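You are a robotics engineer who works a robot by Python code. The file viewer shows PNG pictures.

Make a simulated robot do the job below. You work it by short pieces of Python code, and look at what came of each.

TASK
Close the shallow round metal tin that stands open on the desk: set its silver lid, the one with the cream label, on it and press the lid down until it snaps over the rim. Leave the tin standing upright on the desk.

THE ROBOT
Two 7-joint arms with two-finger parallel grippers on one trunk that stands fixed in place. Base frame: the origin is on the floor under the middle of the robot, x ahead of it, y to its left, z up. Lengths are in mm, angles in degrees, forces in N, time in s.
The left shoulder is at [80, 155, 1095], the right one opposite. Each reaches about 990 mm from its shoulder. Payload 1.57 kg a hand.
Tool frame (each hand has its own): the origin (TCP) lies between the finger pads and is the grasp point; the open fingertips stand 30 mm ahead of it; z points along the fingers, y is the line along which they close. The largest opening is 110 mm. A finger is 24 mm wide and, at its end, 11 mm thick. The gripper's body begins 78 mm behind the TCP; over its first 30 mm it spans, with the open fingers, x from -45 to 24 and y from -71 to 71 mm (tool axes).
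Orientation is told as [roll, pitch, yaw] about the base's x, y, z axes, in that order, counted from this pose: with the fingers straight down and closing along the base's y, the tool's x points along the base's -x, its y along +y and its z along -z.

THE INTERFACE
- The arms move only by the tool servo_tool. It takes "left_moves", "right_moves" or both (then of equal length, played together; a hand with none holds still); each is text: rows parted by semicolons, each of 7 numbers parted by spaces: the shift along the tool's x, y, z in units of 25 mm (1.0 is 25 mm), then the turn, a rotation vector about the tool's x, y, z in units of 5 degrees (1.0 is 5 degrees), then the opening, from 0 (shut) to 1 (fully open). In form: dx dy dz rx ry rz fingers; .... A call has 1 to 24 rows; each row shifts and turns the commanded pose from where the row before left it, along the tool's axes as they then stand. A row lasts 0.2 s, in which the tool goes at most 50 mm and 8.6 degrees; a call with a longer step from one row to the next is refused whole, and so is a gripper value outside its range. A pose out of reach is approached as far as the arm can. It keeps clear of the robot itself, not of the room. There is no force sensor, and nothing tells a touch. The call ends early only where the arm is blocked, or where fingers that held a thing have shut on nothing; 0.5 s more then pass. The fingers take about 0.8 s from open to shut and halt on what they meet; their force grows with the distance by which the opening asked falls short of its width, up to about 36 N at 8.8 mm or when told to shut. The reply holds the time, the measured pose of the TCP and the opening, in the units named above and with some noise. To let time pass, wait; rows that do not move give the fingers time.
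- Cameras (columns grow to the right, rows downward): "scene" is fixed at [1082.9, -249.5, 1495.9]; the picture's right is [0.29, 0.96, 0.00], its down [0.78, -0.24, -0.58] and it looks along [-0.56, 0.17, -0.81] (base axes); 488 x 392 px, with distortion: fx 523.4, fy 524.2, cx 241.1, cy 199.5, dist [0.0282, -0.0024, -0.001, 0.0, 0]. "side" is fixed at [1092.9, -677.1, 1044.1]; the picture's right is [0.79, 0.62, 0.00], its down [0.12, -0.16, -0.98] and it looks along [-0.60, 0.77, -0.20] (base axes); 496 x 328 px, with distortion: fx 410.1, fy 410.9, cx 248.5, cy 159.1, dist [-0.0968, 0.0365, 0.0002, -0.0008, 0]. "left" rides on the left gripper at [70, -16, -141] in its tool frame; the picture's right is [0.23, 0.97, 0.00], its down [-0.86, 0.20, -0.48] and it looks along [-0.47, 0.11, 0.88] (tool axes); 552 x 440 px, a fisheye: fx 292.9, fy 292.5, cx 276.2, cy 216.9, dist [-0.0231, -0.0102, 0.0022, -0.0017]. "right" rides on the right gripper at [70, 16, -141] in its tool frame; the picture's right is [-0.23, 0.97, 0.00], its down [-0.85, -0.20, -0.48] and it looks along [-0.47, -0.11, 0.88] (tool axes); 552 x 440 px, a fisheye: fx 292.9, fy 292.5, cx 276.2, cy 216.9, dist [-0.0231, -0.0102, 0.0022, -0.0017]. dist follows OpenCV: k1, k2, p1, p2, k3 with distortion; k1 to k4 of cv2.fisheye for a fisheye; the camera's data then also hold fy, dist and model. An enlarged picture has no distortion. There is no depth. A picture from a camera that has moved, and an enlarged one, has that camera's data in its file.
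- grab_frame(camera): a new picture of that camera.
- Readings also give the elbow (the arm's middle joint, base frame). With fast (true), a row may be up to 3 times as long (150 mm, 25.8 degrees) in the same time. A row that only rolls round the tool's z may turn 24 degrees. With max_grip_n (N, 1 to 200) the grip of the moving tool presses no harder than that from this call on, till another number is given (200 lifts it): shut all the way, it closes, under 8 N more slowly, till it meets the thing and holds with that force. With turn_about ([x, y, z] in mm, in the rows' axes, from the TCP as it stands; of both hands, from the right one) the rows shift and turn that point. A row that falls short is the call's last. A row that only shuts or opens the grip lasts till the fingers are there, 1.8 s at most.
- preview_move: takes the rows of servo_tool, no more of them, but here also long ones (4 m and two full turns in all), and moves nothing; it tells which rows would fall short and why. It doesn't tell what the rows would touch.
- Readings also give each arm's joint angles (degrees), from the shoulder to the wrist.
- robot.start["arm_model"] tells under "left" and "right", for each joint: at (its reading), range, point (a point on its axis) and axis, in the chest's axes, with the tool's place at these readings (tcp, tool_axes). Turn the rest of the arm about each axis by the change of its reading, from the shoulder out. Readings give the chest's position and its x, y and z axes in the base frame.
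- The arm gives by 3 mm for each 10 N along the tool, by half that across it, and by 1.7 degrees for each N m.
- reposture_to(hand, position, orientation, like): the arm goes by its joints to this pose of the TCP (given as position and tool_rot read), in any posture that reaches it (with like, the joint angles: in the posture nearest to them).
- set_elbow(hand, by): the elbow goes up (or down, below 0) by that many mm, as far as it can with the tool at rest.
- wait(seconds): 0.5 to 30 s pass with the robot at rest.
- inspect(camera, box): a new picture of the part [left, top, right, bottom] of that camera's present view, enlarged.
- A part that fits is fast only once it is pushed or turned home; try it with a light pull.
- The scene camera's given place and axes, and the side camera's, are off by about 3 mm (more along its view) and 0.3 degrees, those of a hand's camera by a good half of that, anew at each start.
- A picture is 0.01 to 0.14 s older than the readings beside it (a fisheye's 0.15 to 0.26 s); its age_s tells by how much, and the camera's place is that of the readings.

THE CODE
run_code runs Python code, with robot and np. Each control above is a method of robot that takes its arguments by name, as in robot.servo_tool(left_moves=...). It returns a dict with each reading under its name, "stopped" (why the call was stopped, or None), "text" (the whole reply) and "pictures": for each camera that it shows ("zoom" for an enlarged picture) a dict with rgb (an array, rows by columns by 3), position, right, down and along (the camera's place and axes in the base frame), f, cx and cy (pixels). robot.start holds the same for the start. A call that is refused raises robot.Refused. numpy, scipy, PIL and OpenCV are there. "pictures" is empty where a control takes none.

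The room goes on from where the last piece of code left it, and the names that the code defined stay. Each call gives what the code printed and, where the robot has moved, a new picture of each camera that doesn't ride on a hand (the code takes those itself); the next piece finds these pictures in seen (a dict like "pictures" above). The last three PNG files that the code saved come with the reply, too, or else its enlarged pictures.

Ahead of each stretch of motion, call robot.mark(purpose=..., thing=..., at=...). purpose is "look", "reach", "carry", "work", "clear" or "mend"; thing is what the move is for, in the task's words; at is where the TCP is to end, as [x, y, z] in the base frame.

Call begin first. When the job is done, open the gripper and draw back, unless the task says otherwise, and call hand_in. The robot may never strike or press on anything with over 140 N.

Request:
begin()

```text
The code runs in /workdir/runs/start0.
time_s: 0.0
left_position: [670.4, 149.6, 956.2]
left_tool_rot: [0.0, 0.0, 0.1]
left_opening: 110.2
left_joint angles: [-5.9, 40.0, -5.5, 86.0, -6.9, 54.5, 5.8]
left_elbow: [358.5, 176.1, 1368.8]
right_position: [598.0, -350.5, 971.9]
right_tool_rot: [0.0, 0.2, 0.0]
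right_opening: 109.8
right_joint angles: [15.3, 30.9, -4.7, 93.7, -7.8, 52.6, -14.7]
right_elbow: [303.4, -271.7, 1398.3]
chest position: [84.2, -0.8, 1095.4]
chest axes: [[1.0, 0.0, -0.0037], [0.0, 1.0, 0.0005], [0.0037, -0.0005, 1.0]]
at 0 s; pictures: scene, side
```

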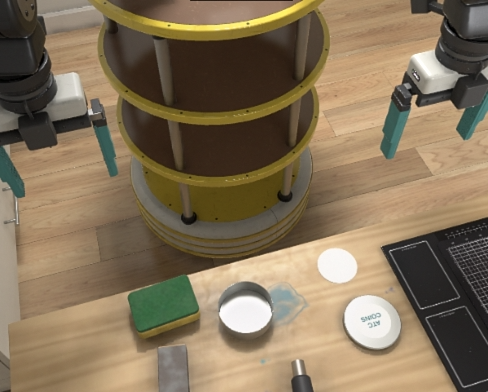

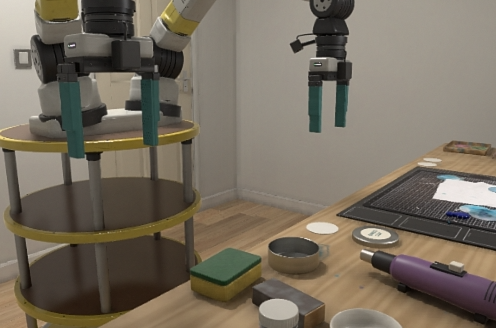

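```python
import numpy as np, cv2
from PIL import Image
print(robot.start.keys())
for k,v in robot.start.items():
    if k not in('pictures',): print(k, v)
def save(p,name,s=1):
    im=Image.fromarray(p['rgb'])
    if s!=1: im=im.resize((int(im.width*s),int(im.height*s)),Image.LANCZOS)
    im.save(name)
z1=robot.inspect(camera='scene',box=[200,260,300,350])
print(z1['text']); 
Z1=z1['pictures']['zoom']; print({k:(v if k!='rgb' else v.shape) for k,v in Z1.items()})
Z2=robot.inspect(camera='scene',box=[325,275,425,365])['pictures']['zoom']
Z3=robot.inspect(camera='side',box=[255,210,415,290])['pictures']['zoom']
save(Z1,'z1.png');save(Z2,'z2.png');save(Z3,'z3.png')
```

```text
dict_keys(['stopped', 'text', 'time_s', 'left_position', 'left_tool_rot', 'left_opening', 'left_joint angles', 'left_elbow', 'right_position', 'right_tool_rot', 'right_opening', 'right_joint angles', 'right_elbow', 'chest position', 'chest axes', 'pictures', 'arm_model'])
stopped None
text time_s: 0.0
left_position: [670.4, 149.6, 956.2]
left_tool_rot: [0.0, 0.0, 0.1]
left_opening: 110.2
left_joint angles: [-5.9, 40.0, -5.5, 86.0, -6.9, 54.5, 5.8]
left_elbow: [358.5, 176.1, 1368.8]
right_position: [598.0, -350.5, 971.9]
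right_tool_rot: [0.0, 0.2, 0.0]
right_opening: 109.8
right_joint angles: [15.3, 30.9, -4.7, 93.7, -7.8, 52.6, -14.7]
right_elbow: [303.4, -271.7, 1398.3]
chest position: [84.2, -0.8, 1095.4]
chest axes: [[1.0, 0.0, -0.0037], [0.0, 1.0, 0.0005], [0.0037, -0.0005, 1.0]]
time_s 0.0
left_position [670.4, 149.6, 956.2]
left_tool_rot [0.0, 0.0, 0.1]
left_opening 110.2
left_joint angles [-5.9, 40.0, -5.5, 86.0, -6.9, 54.5, 5.8]
left_elbow [358.5, 176.1, 1368.8]
right_position [598.0, -350.5, 971.9]
right_tool_rot [0.0, 0.2, 0.0]
right_opening 109.8
right_joint angles [15.3, 30.9, -4.7, 93.7, -7.8, 52.6, -14.7]
right_elbow [303.4, -271.7, 1398.3]
chest position [84.2, -0.8, 1095.4]
chest axes [[1.0, 0.0, -0.0037], [0.0, 1.0, 0.0005], [0.0037, -0.0005, 1.0]]
arm_model {'left': {'at': [-5.93, 39.97, -5.49, 85.96, -6.94, 54.5, 5.75], 'range': [[-129.0, 129.0], [-84.0, 118.0], [-147.0, 147.0], [2.0, 147.0], [-164.0, 164.0], [-115.0, 115.0], [-172.0, 172.0]], 'point': [[-3.5, 131.6, -147.7], [-4.1, 155.5, 0.3], [70.8, 162.2, 90.9], [275.1, 174.6, 277.8], [388.0, 167.9, 245.1], [580.5, 148.5, 109.1], [581.0, 148.5, 39.1]], 'axis': [[-0.0037, 0.1598, 0.9871], [0.104, 0.9819, -0.1586], [-0.636, -0.0569, -0.7696], [0.0304, 0.9947, -0.0987], [-0.814, 0.0819, 0.5751], [0.1002, 0.995, 0.0002], [-0.0068, 0.0005, 1.0]], 'slides': [False, False, False, False, False, False, False], 'tcp': [582.2, 148.4, -133.9], 'tool_axes': [[-1.0, 0.0, -0.0068], [0.0, 1.0, -0.0005], [0.0068, -0.0005, -1.0]]}, 'right': {'at': [15.32, 30.86, -4.7, 93.7, -7.8, 52.59, -14.72], 'range': [[-129.0, 129.0], [-84.0, 118.0], [-147.0, 147.0], [2.0, 147.0], [-164.0, 164.0], [-115.0, 115.0], [-172.0, 172.0]], 'point': [[-3.5, -130.6, -147.6], [-4.1, -154.4, 0.5], [53.8, -186.2, 97.9], [219.8, -268.9, 304.0], [326.6, -302.3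, 267.4], [509.2, -350.1, 124.9], [509.7, -350.2, 54.9]], 'axis': [[0.0037, 0.1588, -0.9873], [0.2637, 0.9522, 0.1542], [0.4916, -0.2701, 0.8278], [0.3308, 0.9373, 0.1094], [0.7721, -0.2022, -0.6024], [0.2541, 0.9672, 0.0011], [0.0064, -0.0005, -1.0]], 'slides': [False, False, False, False, False, False, False], 'tcp': [510.8, -350.3, -118.1], 'tool_axes': [[-1.0, 0.0, -0.0064], [0.0, 1.0, -0.0005], [0.0064, -0.0005, -1.0]]}}
4.37 times; it has an f, cx and cy of its own
{'position': array([1082.9, -249.5, 1495.9]), 'right': array([0.2908, 0.9568, 0.    ]), 'down': array([ 0.7774, -0.2363, -0.583 ]), 'along': array([-0.5578,  0.1695, -0.8125]), 'f': 2286.9, 'cx': 205.1, 'cy': -264.1, 'age_s': 0.018, 'rgb': (392, 488, 3)}
at 0 s; pictures: z1.png, z2.png, z3.png
```

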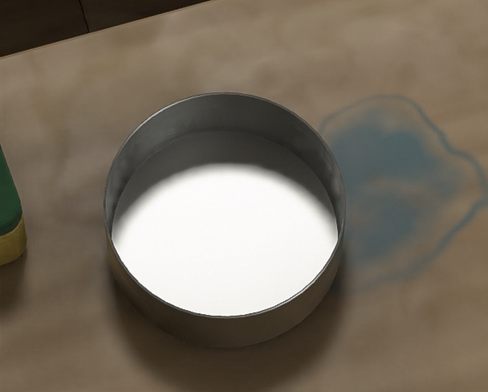

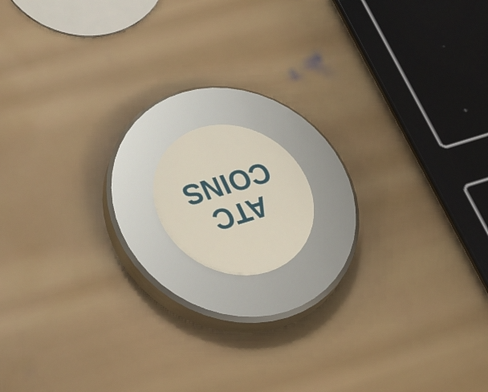

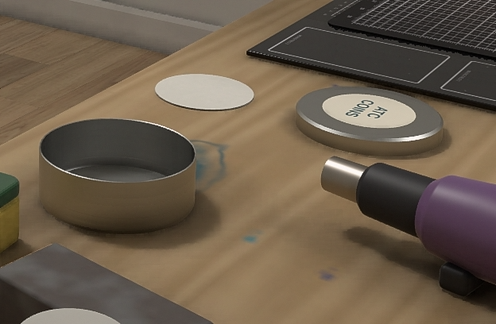

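```python
Z4=robot.inspect(camera='side',box=[257,228,337,282])['pictures']['zoom']
Z5=robot.inspect(camera='side',box=[337,210,417,264])['pictures']['zoom']
L0=robot.grab_frame(camera='left')['pictures']['left']
R0=robot.grab_frame(camera='right')['pictures']['right']
for Z in (Z2,Z4,Z5,L0): print({k:(v if k!='rgb' else v.shape) for k,v in Z.items()})
save(Z4,'z4.png',2);save(Z5,'z5.png',2)
Image.fromarray(np.hstack([L0['rgb'],R0['rgb']])).save('h.png')
```

```text
{'position': array([1082.9, -249.5, 1495.9]), 'right': array([0.2908, 0.9568, 0.    ]), 'down': array([ 0.7774, -0.2363, -0.583 ]), 'along': array([-0.5578,  0.1695, -0.8125]), 'f': 2286.9, 'cx': -339.1, 'cy': -328.6, 'age_s': 0.018, 'rgb': (392, 488, 3)}
{'position': array([1092.9, -677.1, 1044.1]), 'right': array([0.7875, 0.6163, 0.    ]), 'down': array([ 0.1227, -0.1568, -0.98  ]), 'along': array([-0.6039,  0.7718, -0.1992]), 'f': 2405.4, 'cx': -40.2, 'cy': -404.6, 'age_s': 0.043, 'rgb': (324, 496, 3)}
{'position': array([1092.9, -677.1, 1044.1]), 'right': array([0.7875, 0.6163, 0.    ]), 'down': array([ 0.1227, -0.1568, -0.98  ]), 'along': array([-0.6039,  0.7718, -0.1992]), 'f': 2379.2, 'cx': -510.6, 'cy': -296.6, 'age_s': 0.043, 'rgb': (324, 496, 3)}
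{'position': array([ 600. ,  132.2, 1098.6]), 'right': array([-2.266e-01,  9.740e-01,  2.000e-04]), 'down': array([0.8559, 0.1991, 0.4771]), 'along': array([ 0.4647,  0.1082, -0.8788]), 'f': 292.9, 'cx': 276.2, 'cy': 216.9, 'fy': 292.5, 'dist': array([-0.0231, -0.0102,  0.0022, -0.0017]), 'model': 'fisheye', 'age_s': 0.195, 'rgb': (440, 552, 3)}
at 0 s; pictures: z4.png, z5.png, h.png
```

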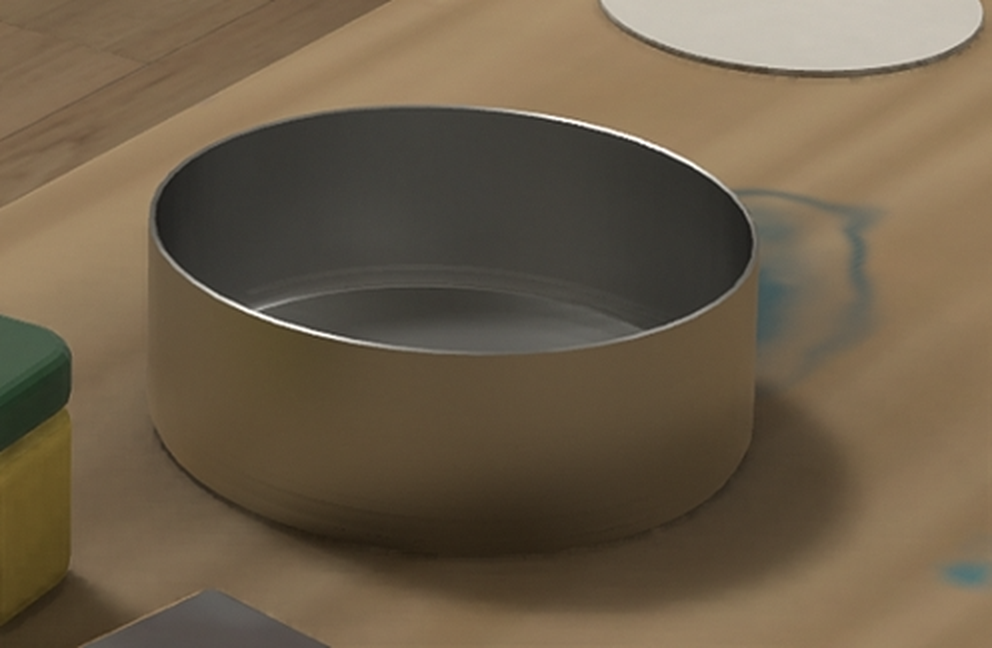

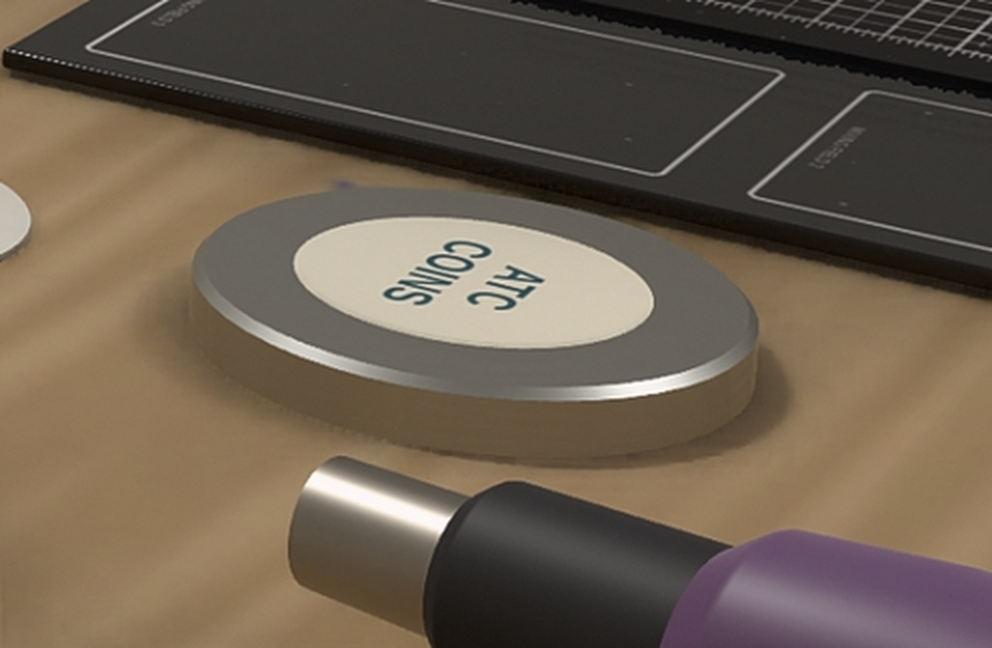

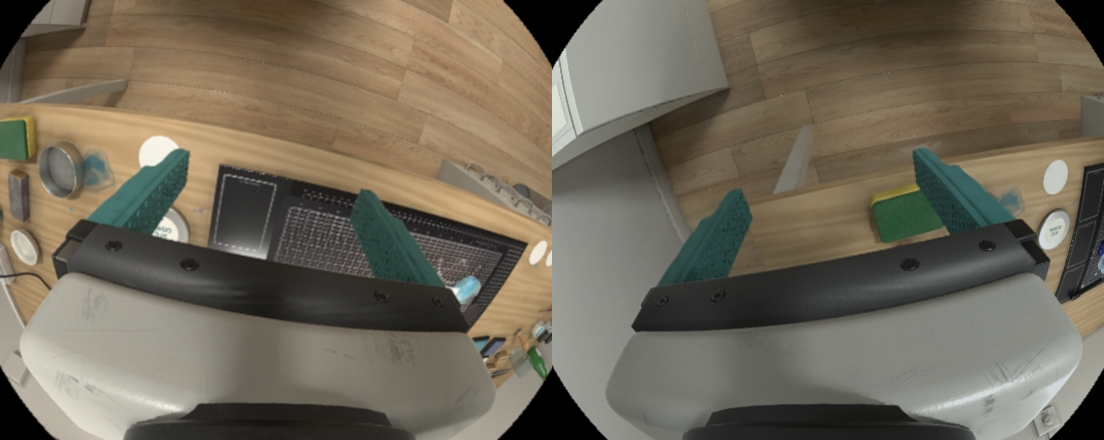

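```python
from scipy.optimize import least_squares
from scipy.ndimage import map_coordinates, gaussian_filter
from scipy.spatial.transform import Rotation as Rot
def axes(p):
    M=np.array([p['right'],p['down'],p['along']],float)
    u,s,vt=np.linalg.svd(M); return u@vt
def proj(p,X):
    X=np.atleast_2d(X); c=(X-np.array(p['position']))@axes(p).T
    if p.get('model')=='fisheye':
        r=np.hypot(c[:,0],c[:,1]); th=np.arctan2(r,c[:,2]); k=p['dist']
        td=th*(1+k[0]*th**2+k[1]*th**4+k[2]*th**6+k[3]*th**8)
        return np.c_[p['f']*td*c[:,0]/r+p['cx'],p['fy']*td*c[:,1]/r+p['cy']]
    x=c[:,0]/c[:,2];y=c[:,1]/c[:,2]
    if 'dist' in p:
        k1,k2,p1,p2,k3=p['dist'];r2=x*x+y*y;f=1+k1*r2+k2*r2**2+k3*r2**3
        x,y=x*f+2*p1*x*y+p2*(r2+2*x*x),y*f+p1*(r2+2*y*y)+2*p2*x*y
    return np.c_[p['f']*x+p['cx'],p.get('fy',p['f'])*y+p['cy']]
def ray(p,u,v):
    d=np.array([(u-p['cx'])/p['f'],(v-p['cy'])/p['f'],1.])@axes(p); return d/np.linalg.norm(d)
def onz(p,u,v,z):
    d=ray(p,u,v);o=np.array(p['position']);return o+d*(z-o[2])/d[2]
def tri(obs):
    A=np.zeros((3,3));b=np.zeros(3)
    for p,u,v in obs:
        d=ray(p,u,v);P=np.eye(3)-np.outer(d,d);A+=P;b+=P@np.array(p['position'])
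    X=np.linalg.solve(A,b)
    return X,[np.linalg.norm(np.cross(X-p['position'],ray(p,u,v))) for p,u,v in obs]
def circ(x,y,z,r,n=180):
    a=np.linspace(0,2*np.pi,n,endpoint=False);return np.c_[x+r*np.cos(a),y+r*np.sin(a),np.full(n,z)]
def overlay(p,curves,name,s=2):
    im=cv2.resize(p['rgb'],None,fx=s,fy=s,interpolation=cv2.INTER_CUBIC).copy()
    cols=[(255,0,0),(0,255,0),(0,128,255),(255,255,0),(255,0,255),(0,255,255)]
    for i,c in enumerate(curves):
        for u,v in proj(p,c):
            cv2.circle(im,(int(round((u+.5)*s-.5)),int(round((v+.5)*s-.5))),1,cols[i%6],-1)
    if name: Image.fromarray(im).save(name)
    return im
def cres(q,p,pts):
    return np.array([np.hypot(*(onz(p,u,v,q[2])[:2]-q[:2]))-q[3] for u,v in pts])
t1=[(104,210),(346,200),(222,93),(225,318),(140,288),(300,294),(135,129),(310,126)]
t4=np.array([(150,220),(758,245),(440,105),(480,354),(250,314),(660,332),(250,131),(650,145)])/2
r=least_squares(lambda q:np.r_[cres(q,Z1,t1),cres(q,Z4,t4)],[720,-140,800,40]);print(r.x,r.fun.round(1));tin=r.x
l2=[(153,190),(314,210),(222,124),(245,275)]
l5=np.array([(294,265),(654,300),(430,216),(520,348)])/2
r=least_squares(lambda q:np.r_[cres(q,Z2,l2),cres(q,Z5,l5)],[720,-140,800,40]);print(r.x,r.fun.round(1));lab=r.x
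print(tri([(Z2,234,199),(Z5,474/2,281/2)]))
overlay(Z1,[circ(*tin),circ(tin[0],tin[1],tin[2]-30,tin[3])],'a.png')
overlay(Z4,[circ(*tin),circ(tin[0],tin[1],tin[2]-30,tin[3])],'b.png')
overlay(Z5,[circ(*lab),circ(*lab[:3],tin[3]+1),circ(*lab[:2],lab[2]-12,tin[3]+1)],'c.png');
```

```text
[ 774.91846171 -150.40900791  777.15093892   40.97483176] [-1.4  1.3 -1.6  1.2  0.6  1.7 -2.  -0.1  1.9 -2.1  0.9 -0.5  1.3 -1.1
  1.3 -1.3]
[1142.42563821 -441.14625654 1104.78753651  385.87903351] [ -8.7   8.5  10.5 -10.2  -2.3   2.    4.9  -4.7]
(array([843.67921174,  26.23927253, 759.19016104]), [np.float64(1.4839643807427083), np.float64(1.4839643807425615)])
at 0 s; pictures: a.png, b.png, c.png
```

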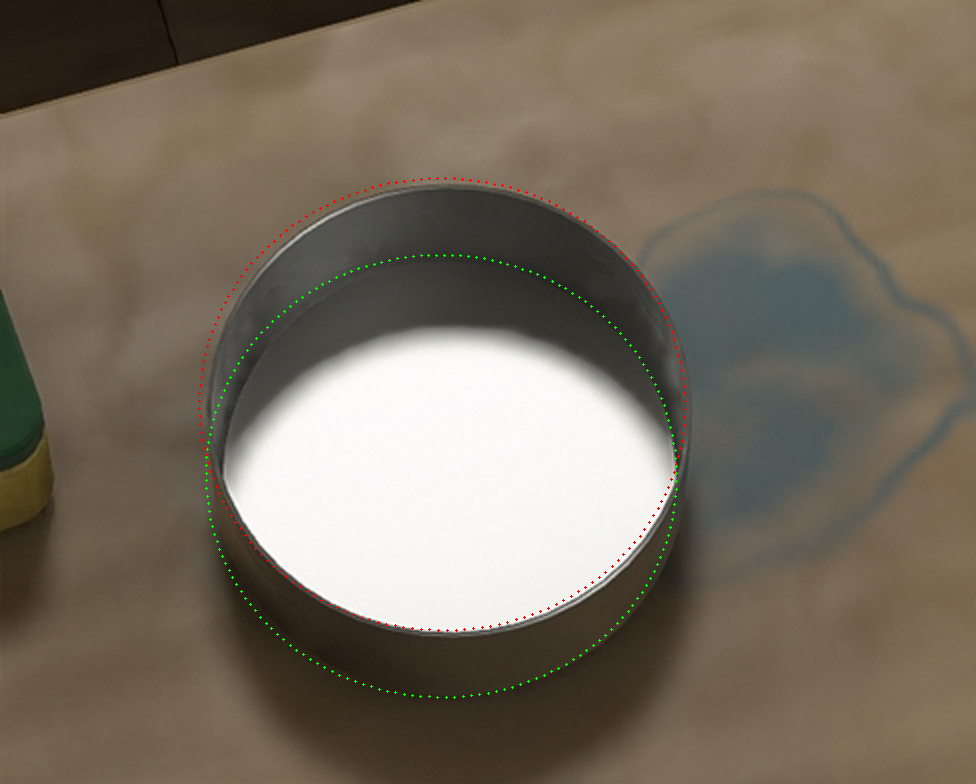

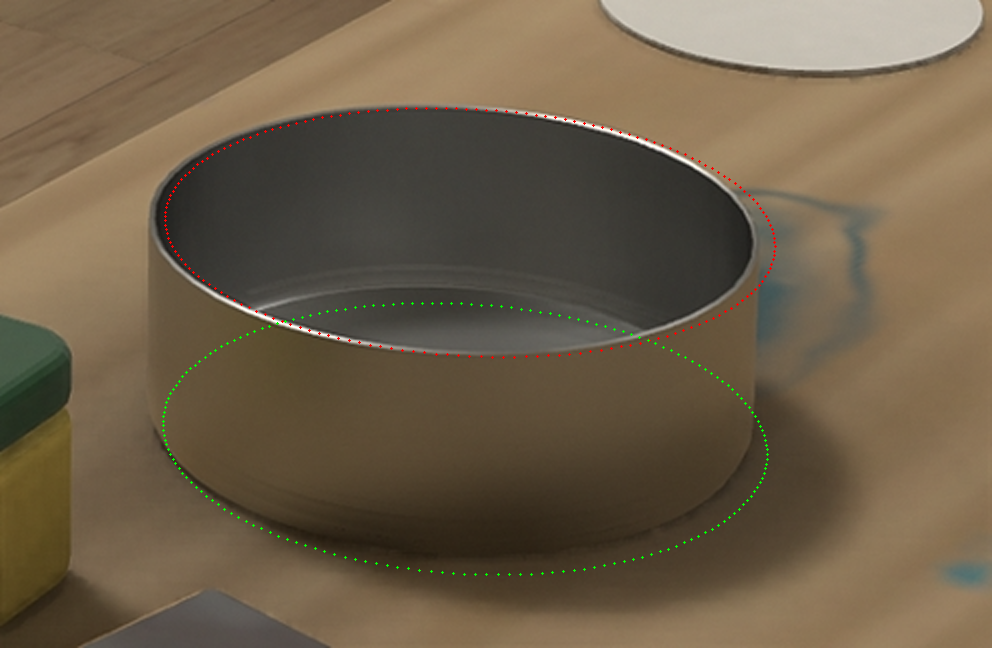

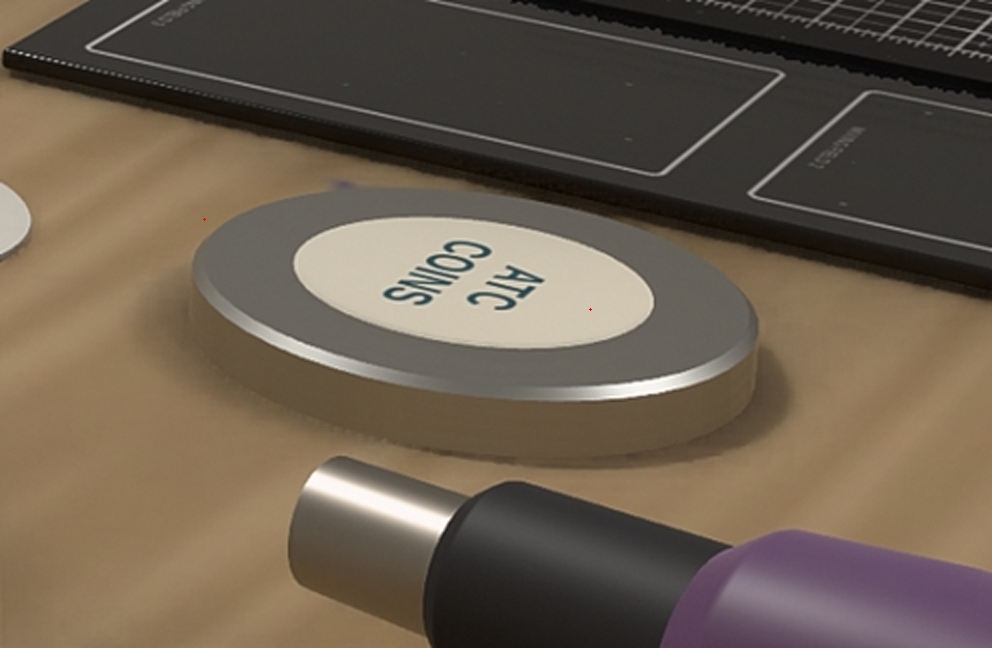

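```python
def zoom(cam,box): return robot.inspect(camera=cam,box=[float(b) for b in box])['pictures']['zoom']
F1=zoom('side',[45,80,175,166]); F2=zoom('side',[288,88,368,142])
F3=zoom('scene',[0,100,130,204]); F4=zoom('scene',[375,80,488,170])
F5=zoom('right',[120,160,230,248]); F6=zoom('right',[340,130,450,218])
def up(p,s=2): return cv2.resize(p['rgb'],None,fx=s,fy=s,interpolation=cv2.INTER_CUBIC)
def hs(ims,name):
    h=max(i.shape[0] for i in ims)
    Image.fromarray(np.hstack([np.pad(i,((0,h-i.shape[0]),(0,0),(0,0))) for i in ims])).save(name)
hs([up(F1),up(F2)],'a.png');hs([up(F3),up(F4)],'b.png');hs([up(F5,1.5),up(F6,1.5)],'c.png')
for Z in (F1,F2,F3,F4,F5,F6): print({k:(v if k!='rgb' else v.shape) for k,v in Z.items()})
```

```text
{'position': array([1092.9, -677.1, 1044.1]), 'right': array([0.7875, 0.6163, 0.    ]), 'down': array([ 0.1227, -0.1568, -0.98  ]), 'along': array([-0.6039,  0.7718, -0.1992]), 'f': 1507.2, 'cx': 766.6, 'cy': 297.9, 'age_s': 0.043, 'rgb': (324, 496, 3)}
{'position': array([1092.9, -677.1, 1044.1]), 'right': array([0.7875, 0.6163, 0.    ]), 'down': array([ 0.1227, -0.1568, -0.98  ]), 'along': array([-0.6039,  0.7718, -0.1992]), 'f': 2428.4, 'cx': -227.2, 'cy': 425.2, 'age_s': 0.043, 'rgb': (324, 496, 3)}
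{'position': array([1082.9, -249.5, 1495.9]), 'right': array([0.2908, 0.9568, 0.    ]), 'down': array([ 0.7774, -0.2363, -0.583 ]), 'along': array([-0.5578,  0.1695, -0.8125]), 'f': 1978.6, 'cx': 906.5, 'cy': 374.4, 'age_s': 0.018, 'rgb': (392, 488, 3)}
{'position': array([1082.9, -249.5, 1495.9]), 'right': array([0.2908, 0.9568, 0.    ]), 'down': array([ 0.7774, -0.2363, -0.583 ]), 'along': array([-0.5578,  0.1695, -0.8125]), 'f': 2281.1, 'cx': -581.5, 'cy': 518.2, 'age_s': 0.018, 'rgb': (392, 488, 3)}
{'position': array([ 528.3, -336.3, 1112.9]), 'right': array([ 2.260e-01,  9.741e-01, -1.000e-04]), 'down': array([ 0.8554, -0.1984,  0.4785]), 'along': array([ 0.4661, -0.1082, -0.8781]), 'f': 1238.0, 'cx': 749.2, 'cy': 338.8, 'age_s': 0.225, 'rgb': (552, 552, 3)}
{'position': array([ 528.3, -336.3, 1112.9]), 'right': array([ 2.260e-01,  9.741e-01, -1.000e-04]), 'down': array([ 0.8554, -0.1984,  0.4785]), 'along': array([ 0.4661, -0.1082, -0.8781]), 'f': 1127.9, 'cx': -250.4, 'cy': 474.2, 'age_s': 0.225, 'rgb': (552, 552, 3)}
at 0 s; pictures: a.png, b.png, c.png
```

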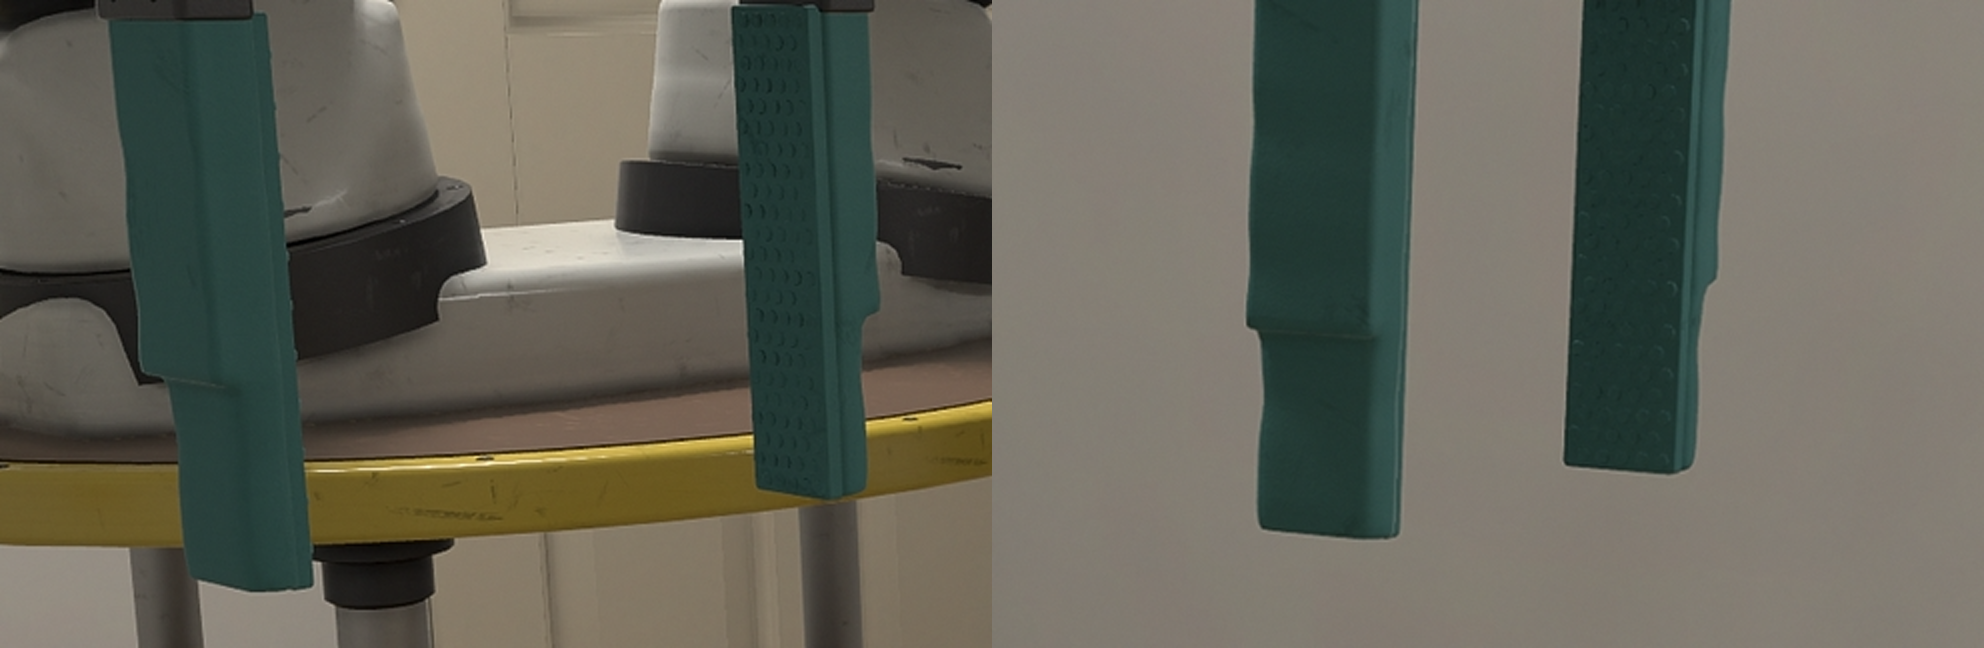

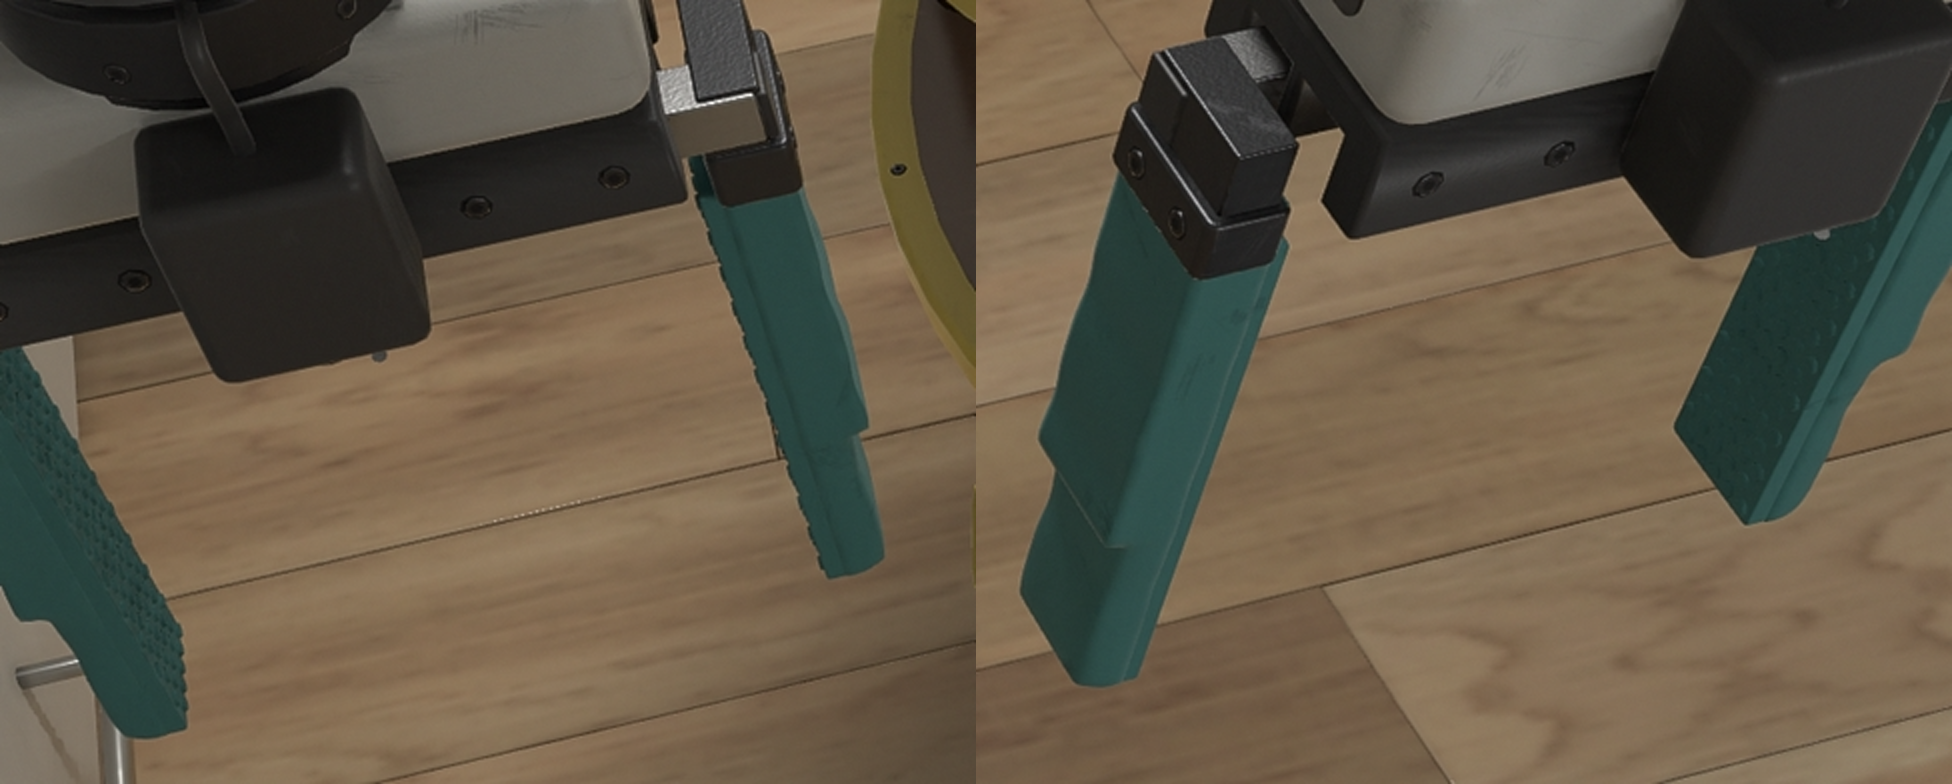

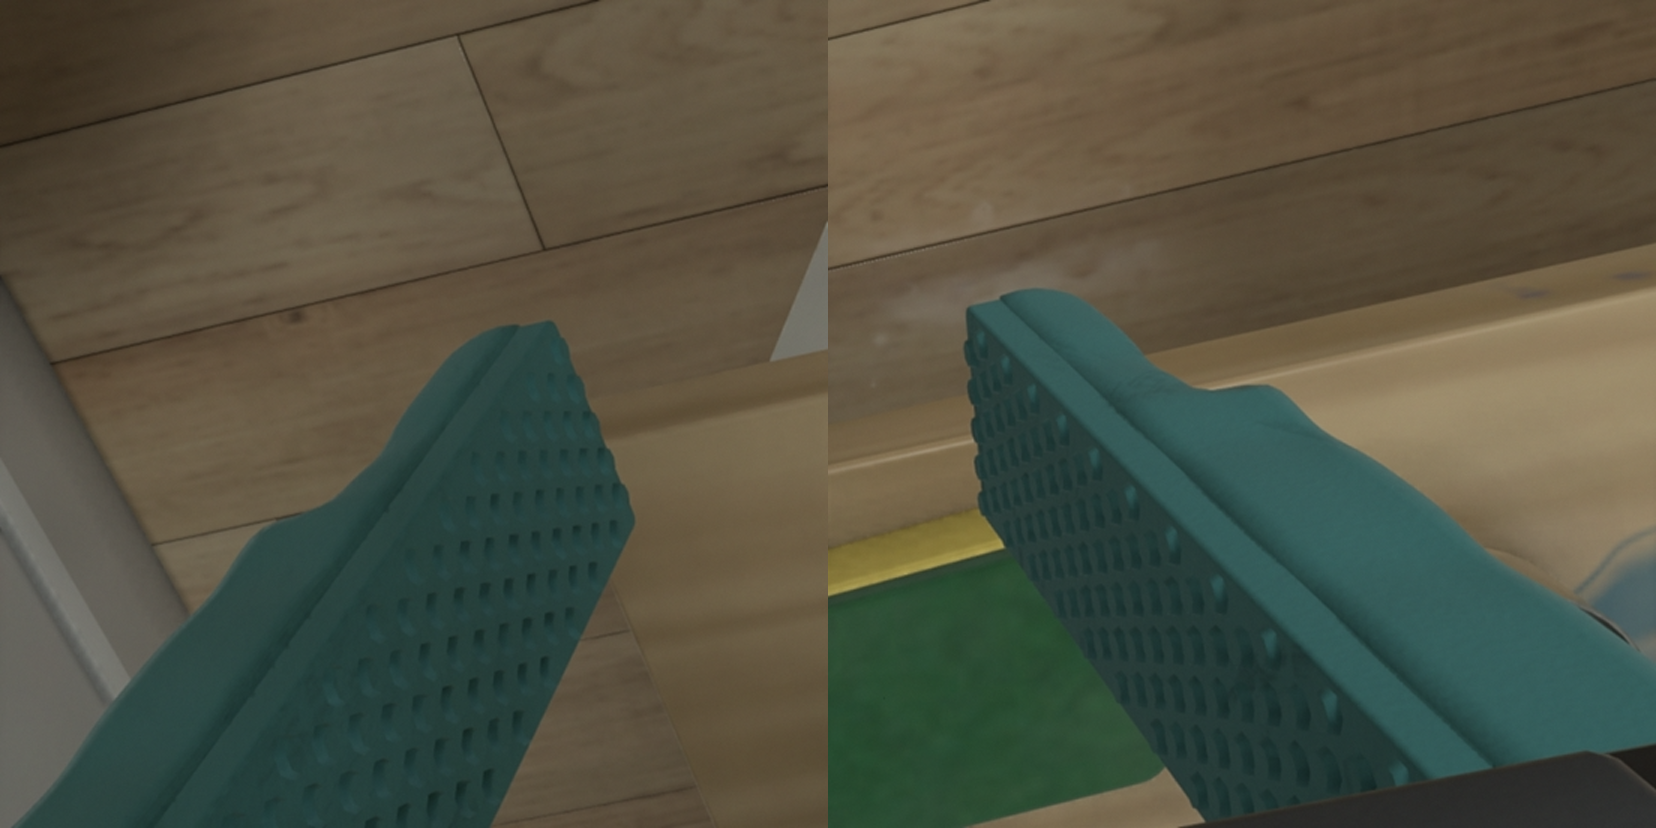

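```python
R0m=np.diag([-1.,1,-1])
def Rtool(rpy): return Rot.from_euler('xyz',rpy,degrees=True).as_matrix()@R0m
S=robot.start
def tp(st,h,v): return np.array(st[h+'_position'])+Rtool(st[h+'_tool_rot'])@np.array(v,float)
def px(u,v,s=2): return ((u+.5)/s-.5,(v+.5)/s-.5)
W=55.4
known=[('side',F1,tp(S,'right',[-12,-W,30]),px(313,586)),('side',F1,tp(S,'right',[12,W,30]),px(757,488)),('side',F1,tp(S,'right',[-12,W,30]),px(830,499)),
('side',F2,tp(S,'left',[-12,-W,30]),px(407,536)),('side',F2,tp(S,'left',[12,W,30]),px(572,465)),('side',F2,tp(S,'left',[-12,W,30]),px(684,474)),
('scene',F3,tp(S,'right',[-12,-W,30]),px(187,727)),('scene',F3,tp(S,'right',[-12,W,30]),px(828,578)),
('scene',F4,tp(S,'left',[-12,-W,30]),px(162,678)),('scene',F4,tp(S,'left',[12,W,30]),px(698,428)),('scene',F4,tp(S,'left',[-12,W,30]),px(771,525)),
('right',F5,tp(S,'right',[12,-W,30]),px(552,320,1.5)),('right',F5,tp(S,'right',[-12,-W,30]),px(635,520,1.5)),
('right',F6,tp(S,'right',[12,W,30]),px(967-828,306,1.5)),('right',F6,tp(S,'right',[-12,W,30]),px(982-828,515,1.5))]
for c,p,X,uv in known:
    e=proj(p,X)[0]-uv; d=(X-p['position'])@p['along']; print(c,e.round(1),(e*d/p['f']).round(1))
G1=zoom('right',[465,205,525,255]); G2=zoom('left',[28,135,118,205]); G3=zoom('left',[125,125,235,255])
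hs([up(G1,1.5),up(G2,1.5)],'a.png'); hs([up(G3,1.5)],'b.png')
G4=zoom('scene',[310,225,420,305]); hs([up(G4)],'c.png')
```

```text
side [-6.1  0.5] [-2.1  0.2]
side [-9.1  0.7] [-3.8  0.3]
side [-8.2  1.5] [-3.3  0.6]
side [-4.1  1.1] [-1.5  0.4]
side [-7.2  1.7] [-2.9  0.7]
side [-7.2  1.8] [-2.8  0.7]
scene [-13.3 -11.2] [-4.6 -3.9]
scene [-14.8  -9.4] [-5.3 -3.4]
scene [-11.3  -5.5] [-3.7 -1.8]
scene [-15.8  -4.9] [-5.4 -1.7]
scene [-15.3  -3.1] [-5.1 -1. ]
right [13.9 -0. ] [ 2.1 -0. ]
right [14.   3.4] [2.2 0.5]
right [4.7 4.2] [0.7 0.6]
right [6.7 6.9] [1.1 1.1]
at 0 s; pictures: a.png, b.png, c.png
```

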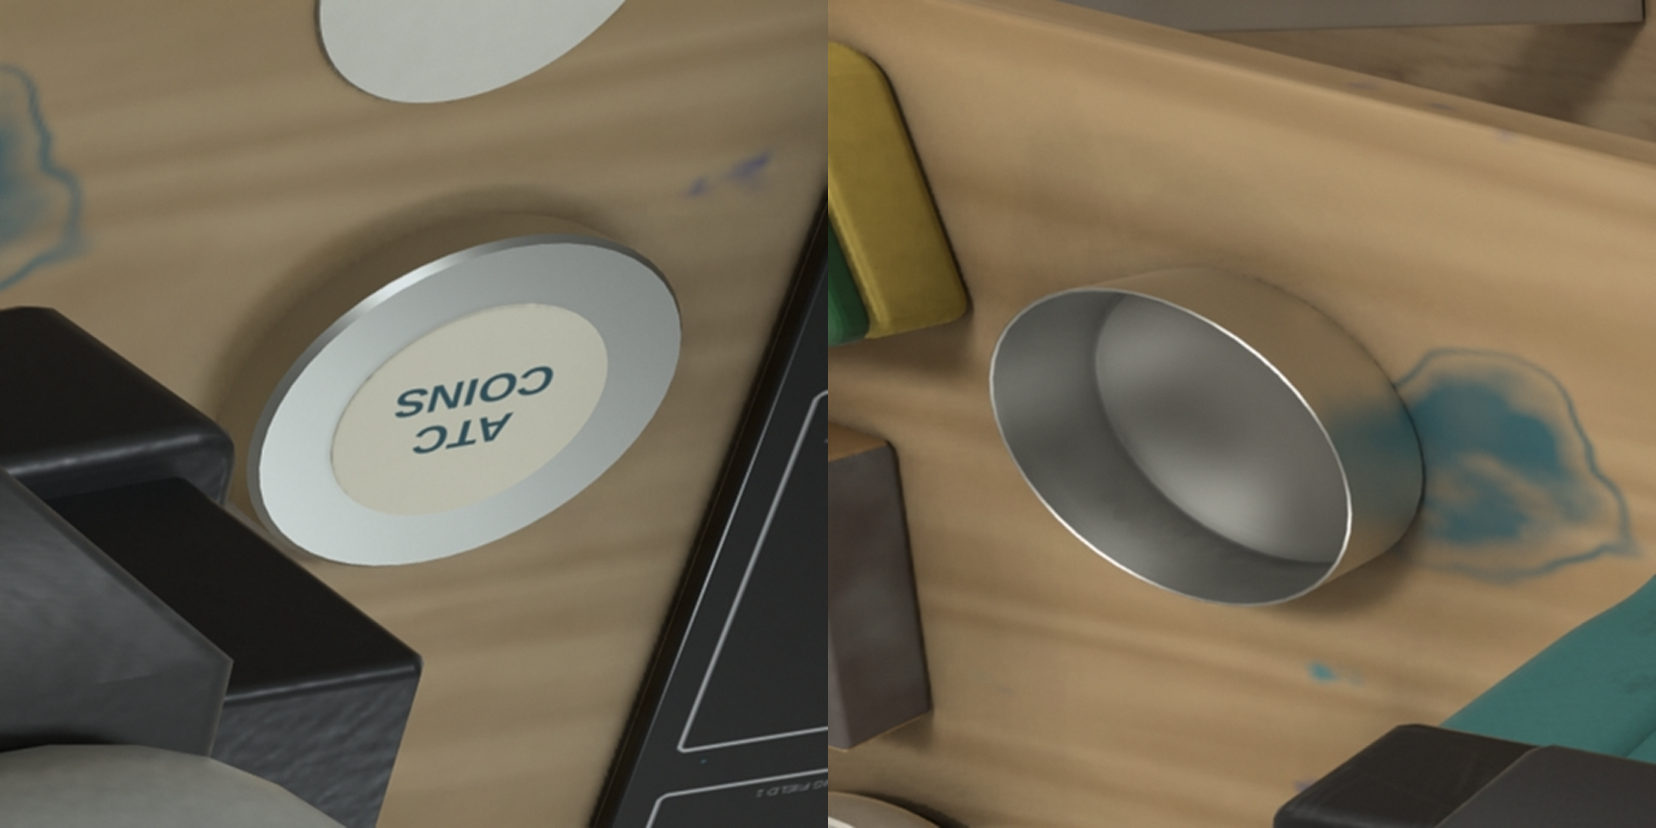

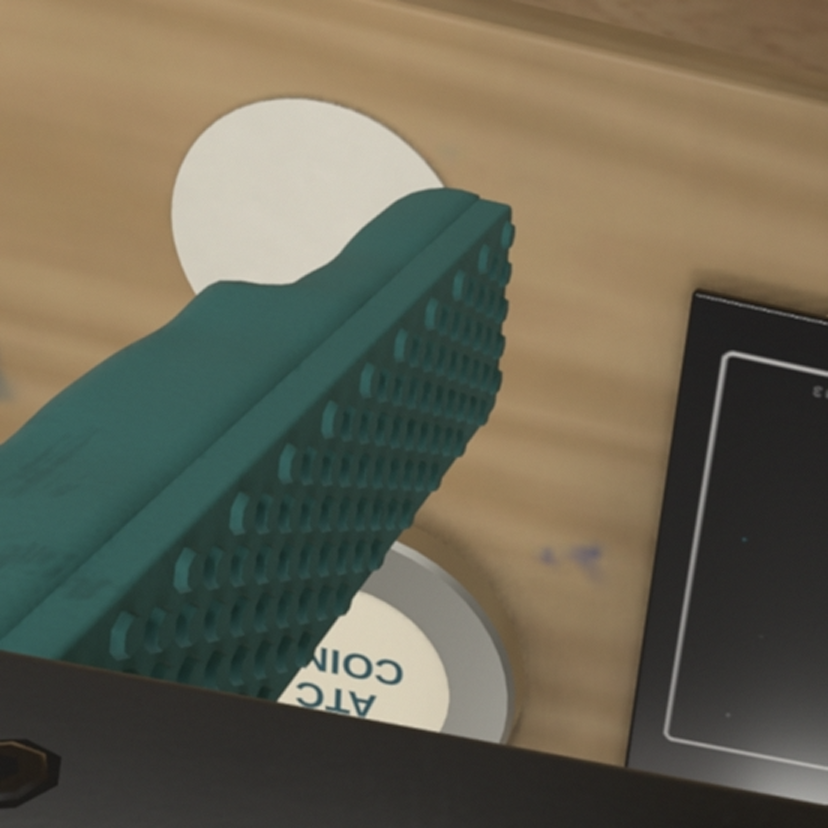

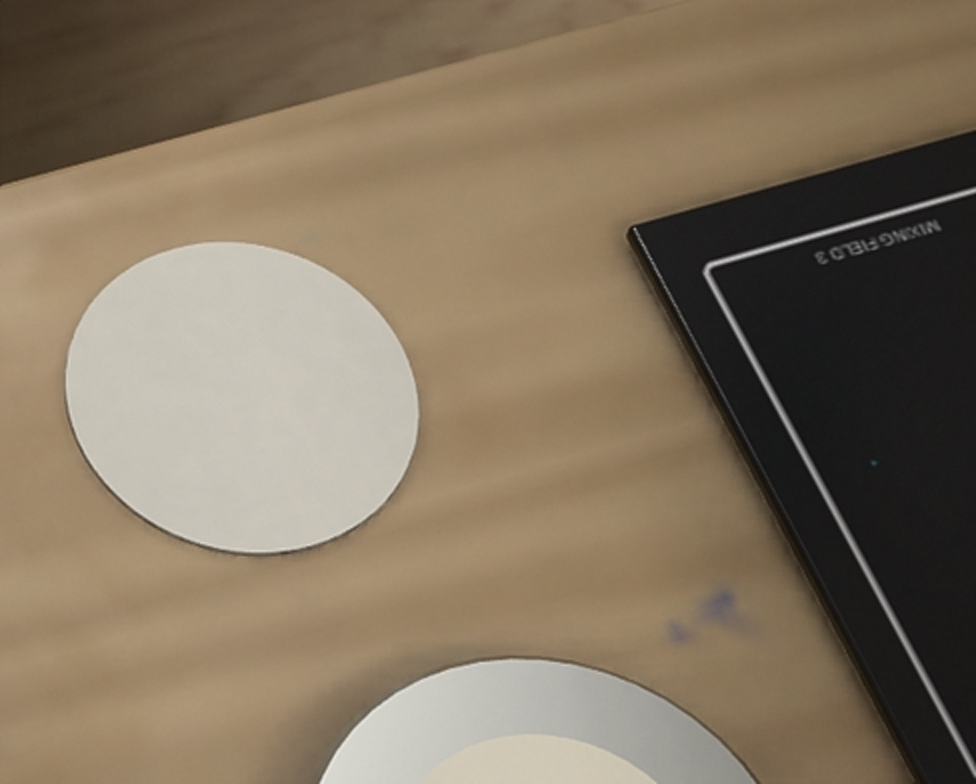

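```python
def corr(p,d):
    A=axes(p); q=dict(p); q['position']=np.array(p['position'])+d[:3]@A
    A2=Rot.from_rotvec(np.radians(d[3:])).as_matrix()@A
    q['right'],q['down'],q['along']=A2; return q
def rays(p,uv):
    uv=np.asarray(uv,float);return np.c_[(uv[:,0]-p['cx'])/p['f'],(uv[:,1]-p['cy'])/p['f'],np.ones(len(uv))]@axes(p)
def onzs(p,uv,z):
    d=rays(p,uv);o=np.array(p['position']);return o+d*((z-o[2])/d[:,2])[:,None]
def cres(q,p,uv):
    # distance in mm across the view
    uv=np.asarray(uv,float)
    f=lambda w: np.linalg.norm(onzs(p,w,q[2])[:,:2]-q[:2],axis=1)-q[3]
    e=f(uv); g=np.hypot(f(uv+[.1,0])-e,f(uv+[0,.1])-e)/.1
    return e/g*((np.array(q[:3])-p['position'])@p['along'])/p['f']
def label_pts(p,seed,n=24):
    lab=cv2.cvtColor(cv2.GaussianBlur(p['rgb'],(0,0),1),cv2.COLOR_RGB2LAB).astype(float)
    b=lab[...,2]; ref=np.median(b[seed[1]-4:seed[1]+5,seed[0]-4:seed[0]+5])
    m=(b>(ref+129)/2).astype(np.uint8)
    m=cv2.morphologyEx(m,cv2.MORPH_OPEN,np.ones((3,3)))
    nn,l=cv2.connectedComponents(m); m=(l==l[seed[1],seed[0]]).astype(np.uint8)
    c=max(cv2.findContours(m,cv2.RETR_EXTERNAL,cv2.CHAIN_APPROX_NONE)[0],key=len)[:,0]
    (cx,cy),(a,bb),an=cv2.fitEllipse(c); print('ellipse',cx,cy,a,bb,an)
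    t=np.linspace(0,2*np.pi,n,endpoint=False);an=np.radians(an)
    return np.c_[a/2*np.cos(t),bb/2*np.sin(t)]@np.array([[np.cos(an),np.sin(an)],[-np.sin(an),np.cos(an)]])+[cx,cy]
lp=[('scene',Z2,label_pts(Z2,(220,150),8)),('side',Z5,label_pts(Z5,(170,130),8)),('right',G1,label_pts(G1,(270,325),8))]
t2=[px(u-828,v,1.5) for u,v in [(990,380),(1092,287),(1352,510),(1255,605),(1230,331),(1090,547),(1311,410),(1020,473)]]
tpn=[('scene',Z1,t1),('side',Z4,t4),('left',G2,t2)]
known+= [('left',G3,tp(S,'left',[12,-W,30]),px(511,207,1.5)),('left',G3,tp(S,'left',[-12,-W,30]),px(491,418,1.5))]
common=[[('left',G3,px(728,354,1.5)),('scene',G4,px(707,267)),('side',Z5,px(86,48))],
[('left',G3,px(667,736,1.5)),('right',G1,px(680,750,1.5)),('scene',Z2,(443,147)),('side',Z5,px(664,175))]]
cams=['scene','side','left','right']
def unpack(x): return {c:x[6*i:6*i+6] for i,c in enumerate(cams)},x[24:28],x[28:32],x[32:].reshape(-1,3)
def res(x):
    D,T,Lb,P=unpack(x); r=[]
    for c in cams:
        s=1 if c in('scene','side') else .6
        r+=list(D[c]/(s*np.array([2.2,2.2,4,.2,.2,.2])))
    for c,p,X,uv in known:
        q=corr(p,D[c]); r+=list((proj(q,X)[0]-uv)*((X-q['position'])@q['along'])/q['f']/.6)
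    for c,p,uv in tpn: r+=list(cres(T,corr(p,D[c]),uv)/.5)
    for c,p,uv in lp: r+=list(cres(Lb,corr(p,D[c]),uv)/.5)
    for X,ob in zip(P,common):
        for c,p,uv in ob:
            q=corr(p,D[c]); r+=list((proj(q,X)[0]-uv)*((X-q['position'])@q['along'])/q['f']/.5)
    return np.array(r)
x0=np.r_[np.zeros(24),775,-150,777,41,844,26,759,27,np.ravel([tri([(p,*uv) for c,p,uv in ob])[0] for ob in common])]
r=least_squares(res,x0); D,tin,lab,P=unpack(r.x)
np.set_printoptions(suppress=True,precision=2,linewidth=150)
print(D,tin,lab,P,r.fun.round(1),sep='\n')
print(np.sqrt(np.diag(np.linalg.inv(r.jac.T@r.jac)))[24:32])
a=overlay(corr(Z4,D['side']),[circ(*tin),circ(tin[0],tin[1],tin[2]-28,tin[3])],None)
cv=[circ(*lab),circ(*lab[:2],lab[2]-1.5,42.3),circ(*lab[:2],lab[2]-11,42.3)]
b=overlay(corr(Z5,D['side']),cv,None)
hs([a,b],'a.png'); hs([overlay(corr(Z2,D['scene']),cv,None),overlay(corr(G1,D['right']),cv,None,1.5)],'b.png')
```

```text
ellipse 233.17926025390625 199.52459716796875 143.93861389160156 168.3701934814453 122.34579467773438
ellipse 236.45864868164062 140.96652221679688 63.25916290283203 182.70993041992188 96.8517074584961
ellipse 312.284912109375 272.5730285644531 115.8252182006836 199.465576171875 61.202003479003906
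{'scene': array([ 0.08,  7.59,  3.37, -0.89,  0.34, -0.07]), 'side': array([-3.39,  6.16, -1.09, -0.42, -0.03, -0.81]), 'left': array([-2.8 , -2.13, 15.67,  1.74,  1.21, -1.78]), 'right': array([ 1.08, -0.15,  5.9 , -0.44, -0.85,  3.28])}
[ 770.23 -154.5   776.43   40.67]
[826.89  34.69 745.72  28.49]
[[741.15  95.72 759.73]
 [857.58  79.68 770.45]]
[  0.    3.5   0.8  -4.5   1.7  -0.4  -1.5   2.8  -0.3  -2.1  -0.2  -4.   -2.1  -1.6   6.5  14.5  10.  -14.8   0.8  -0.1   2.5  -3.7  -7.   27.3
   2.2   1.4  -1.3   1.7  -0.5   1.6   0.5  -2.4  -2.5  -1.8  -2.5  -2.4  -2.2  -0.8  -2.9   0.2   2.6   2.7   0.6   3.2   1.3   4.   -4.3  -4.
  -5.8  -1.3   1.4   6.5  -0.1   8.9   6.4  -5.8   8.5  -4.   -4.1   4.5   3.4  -2.7  -3.6   0.4   0.1   5.    2.1  -0.5  -1.6   3.7   3.5   4.
  -1.2  -3.4  -0.3  -1.8  -3.8  -0.1  -1.4   2.6  -3.4   2.2  15.1  11.1   0.3 -12.7 -16.7 -11.6   2.3  12.5  -7.6 -14.7  -4.7   4.5   8.   10.4
  12.4  -0.5 -10.5 -17.4 -14.8  -0.5   7.5  13.2  13.1  -0.6   3.2  -8.6  -4.3   9.4   4.6  -9.9 -26.7  24.7  22.2 -64.2 -14.   30.5  18.2 -19.7]
[0.41 0.37 0.46 0.13 0.4  0.47 0.51 0.13]
at 0 s; pictures: a.png, b.png
```

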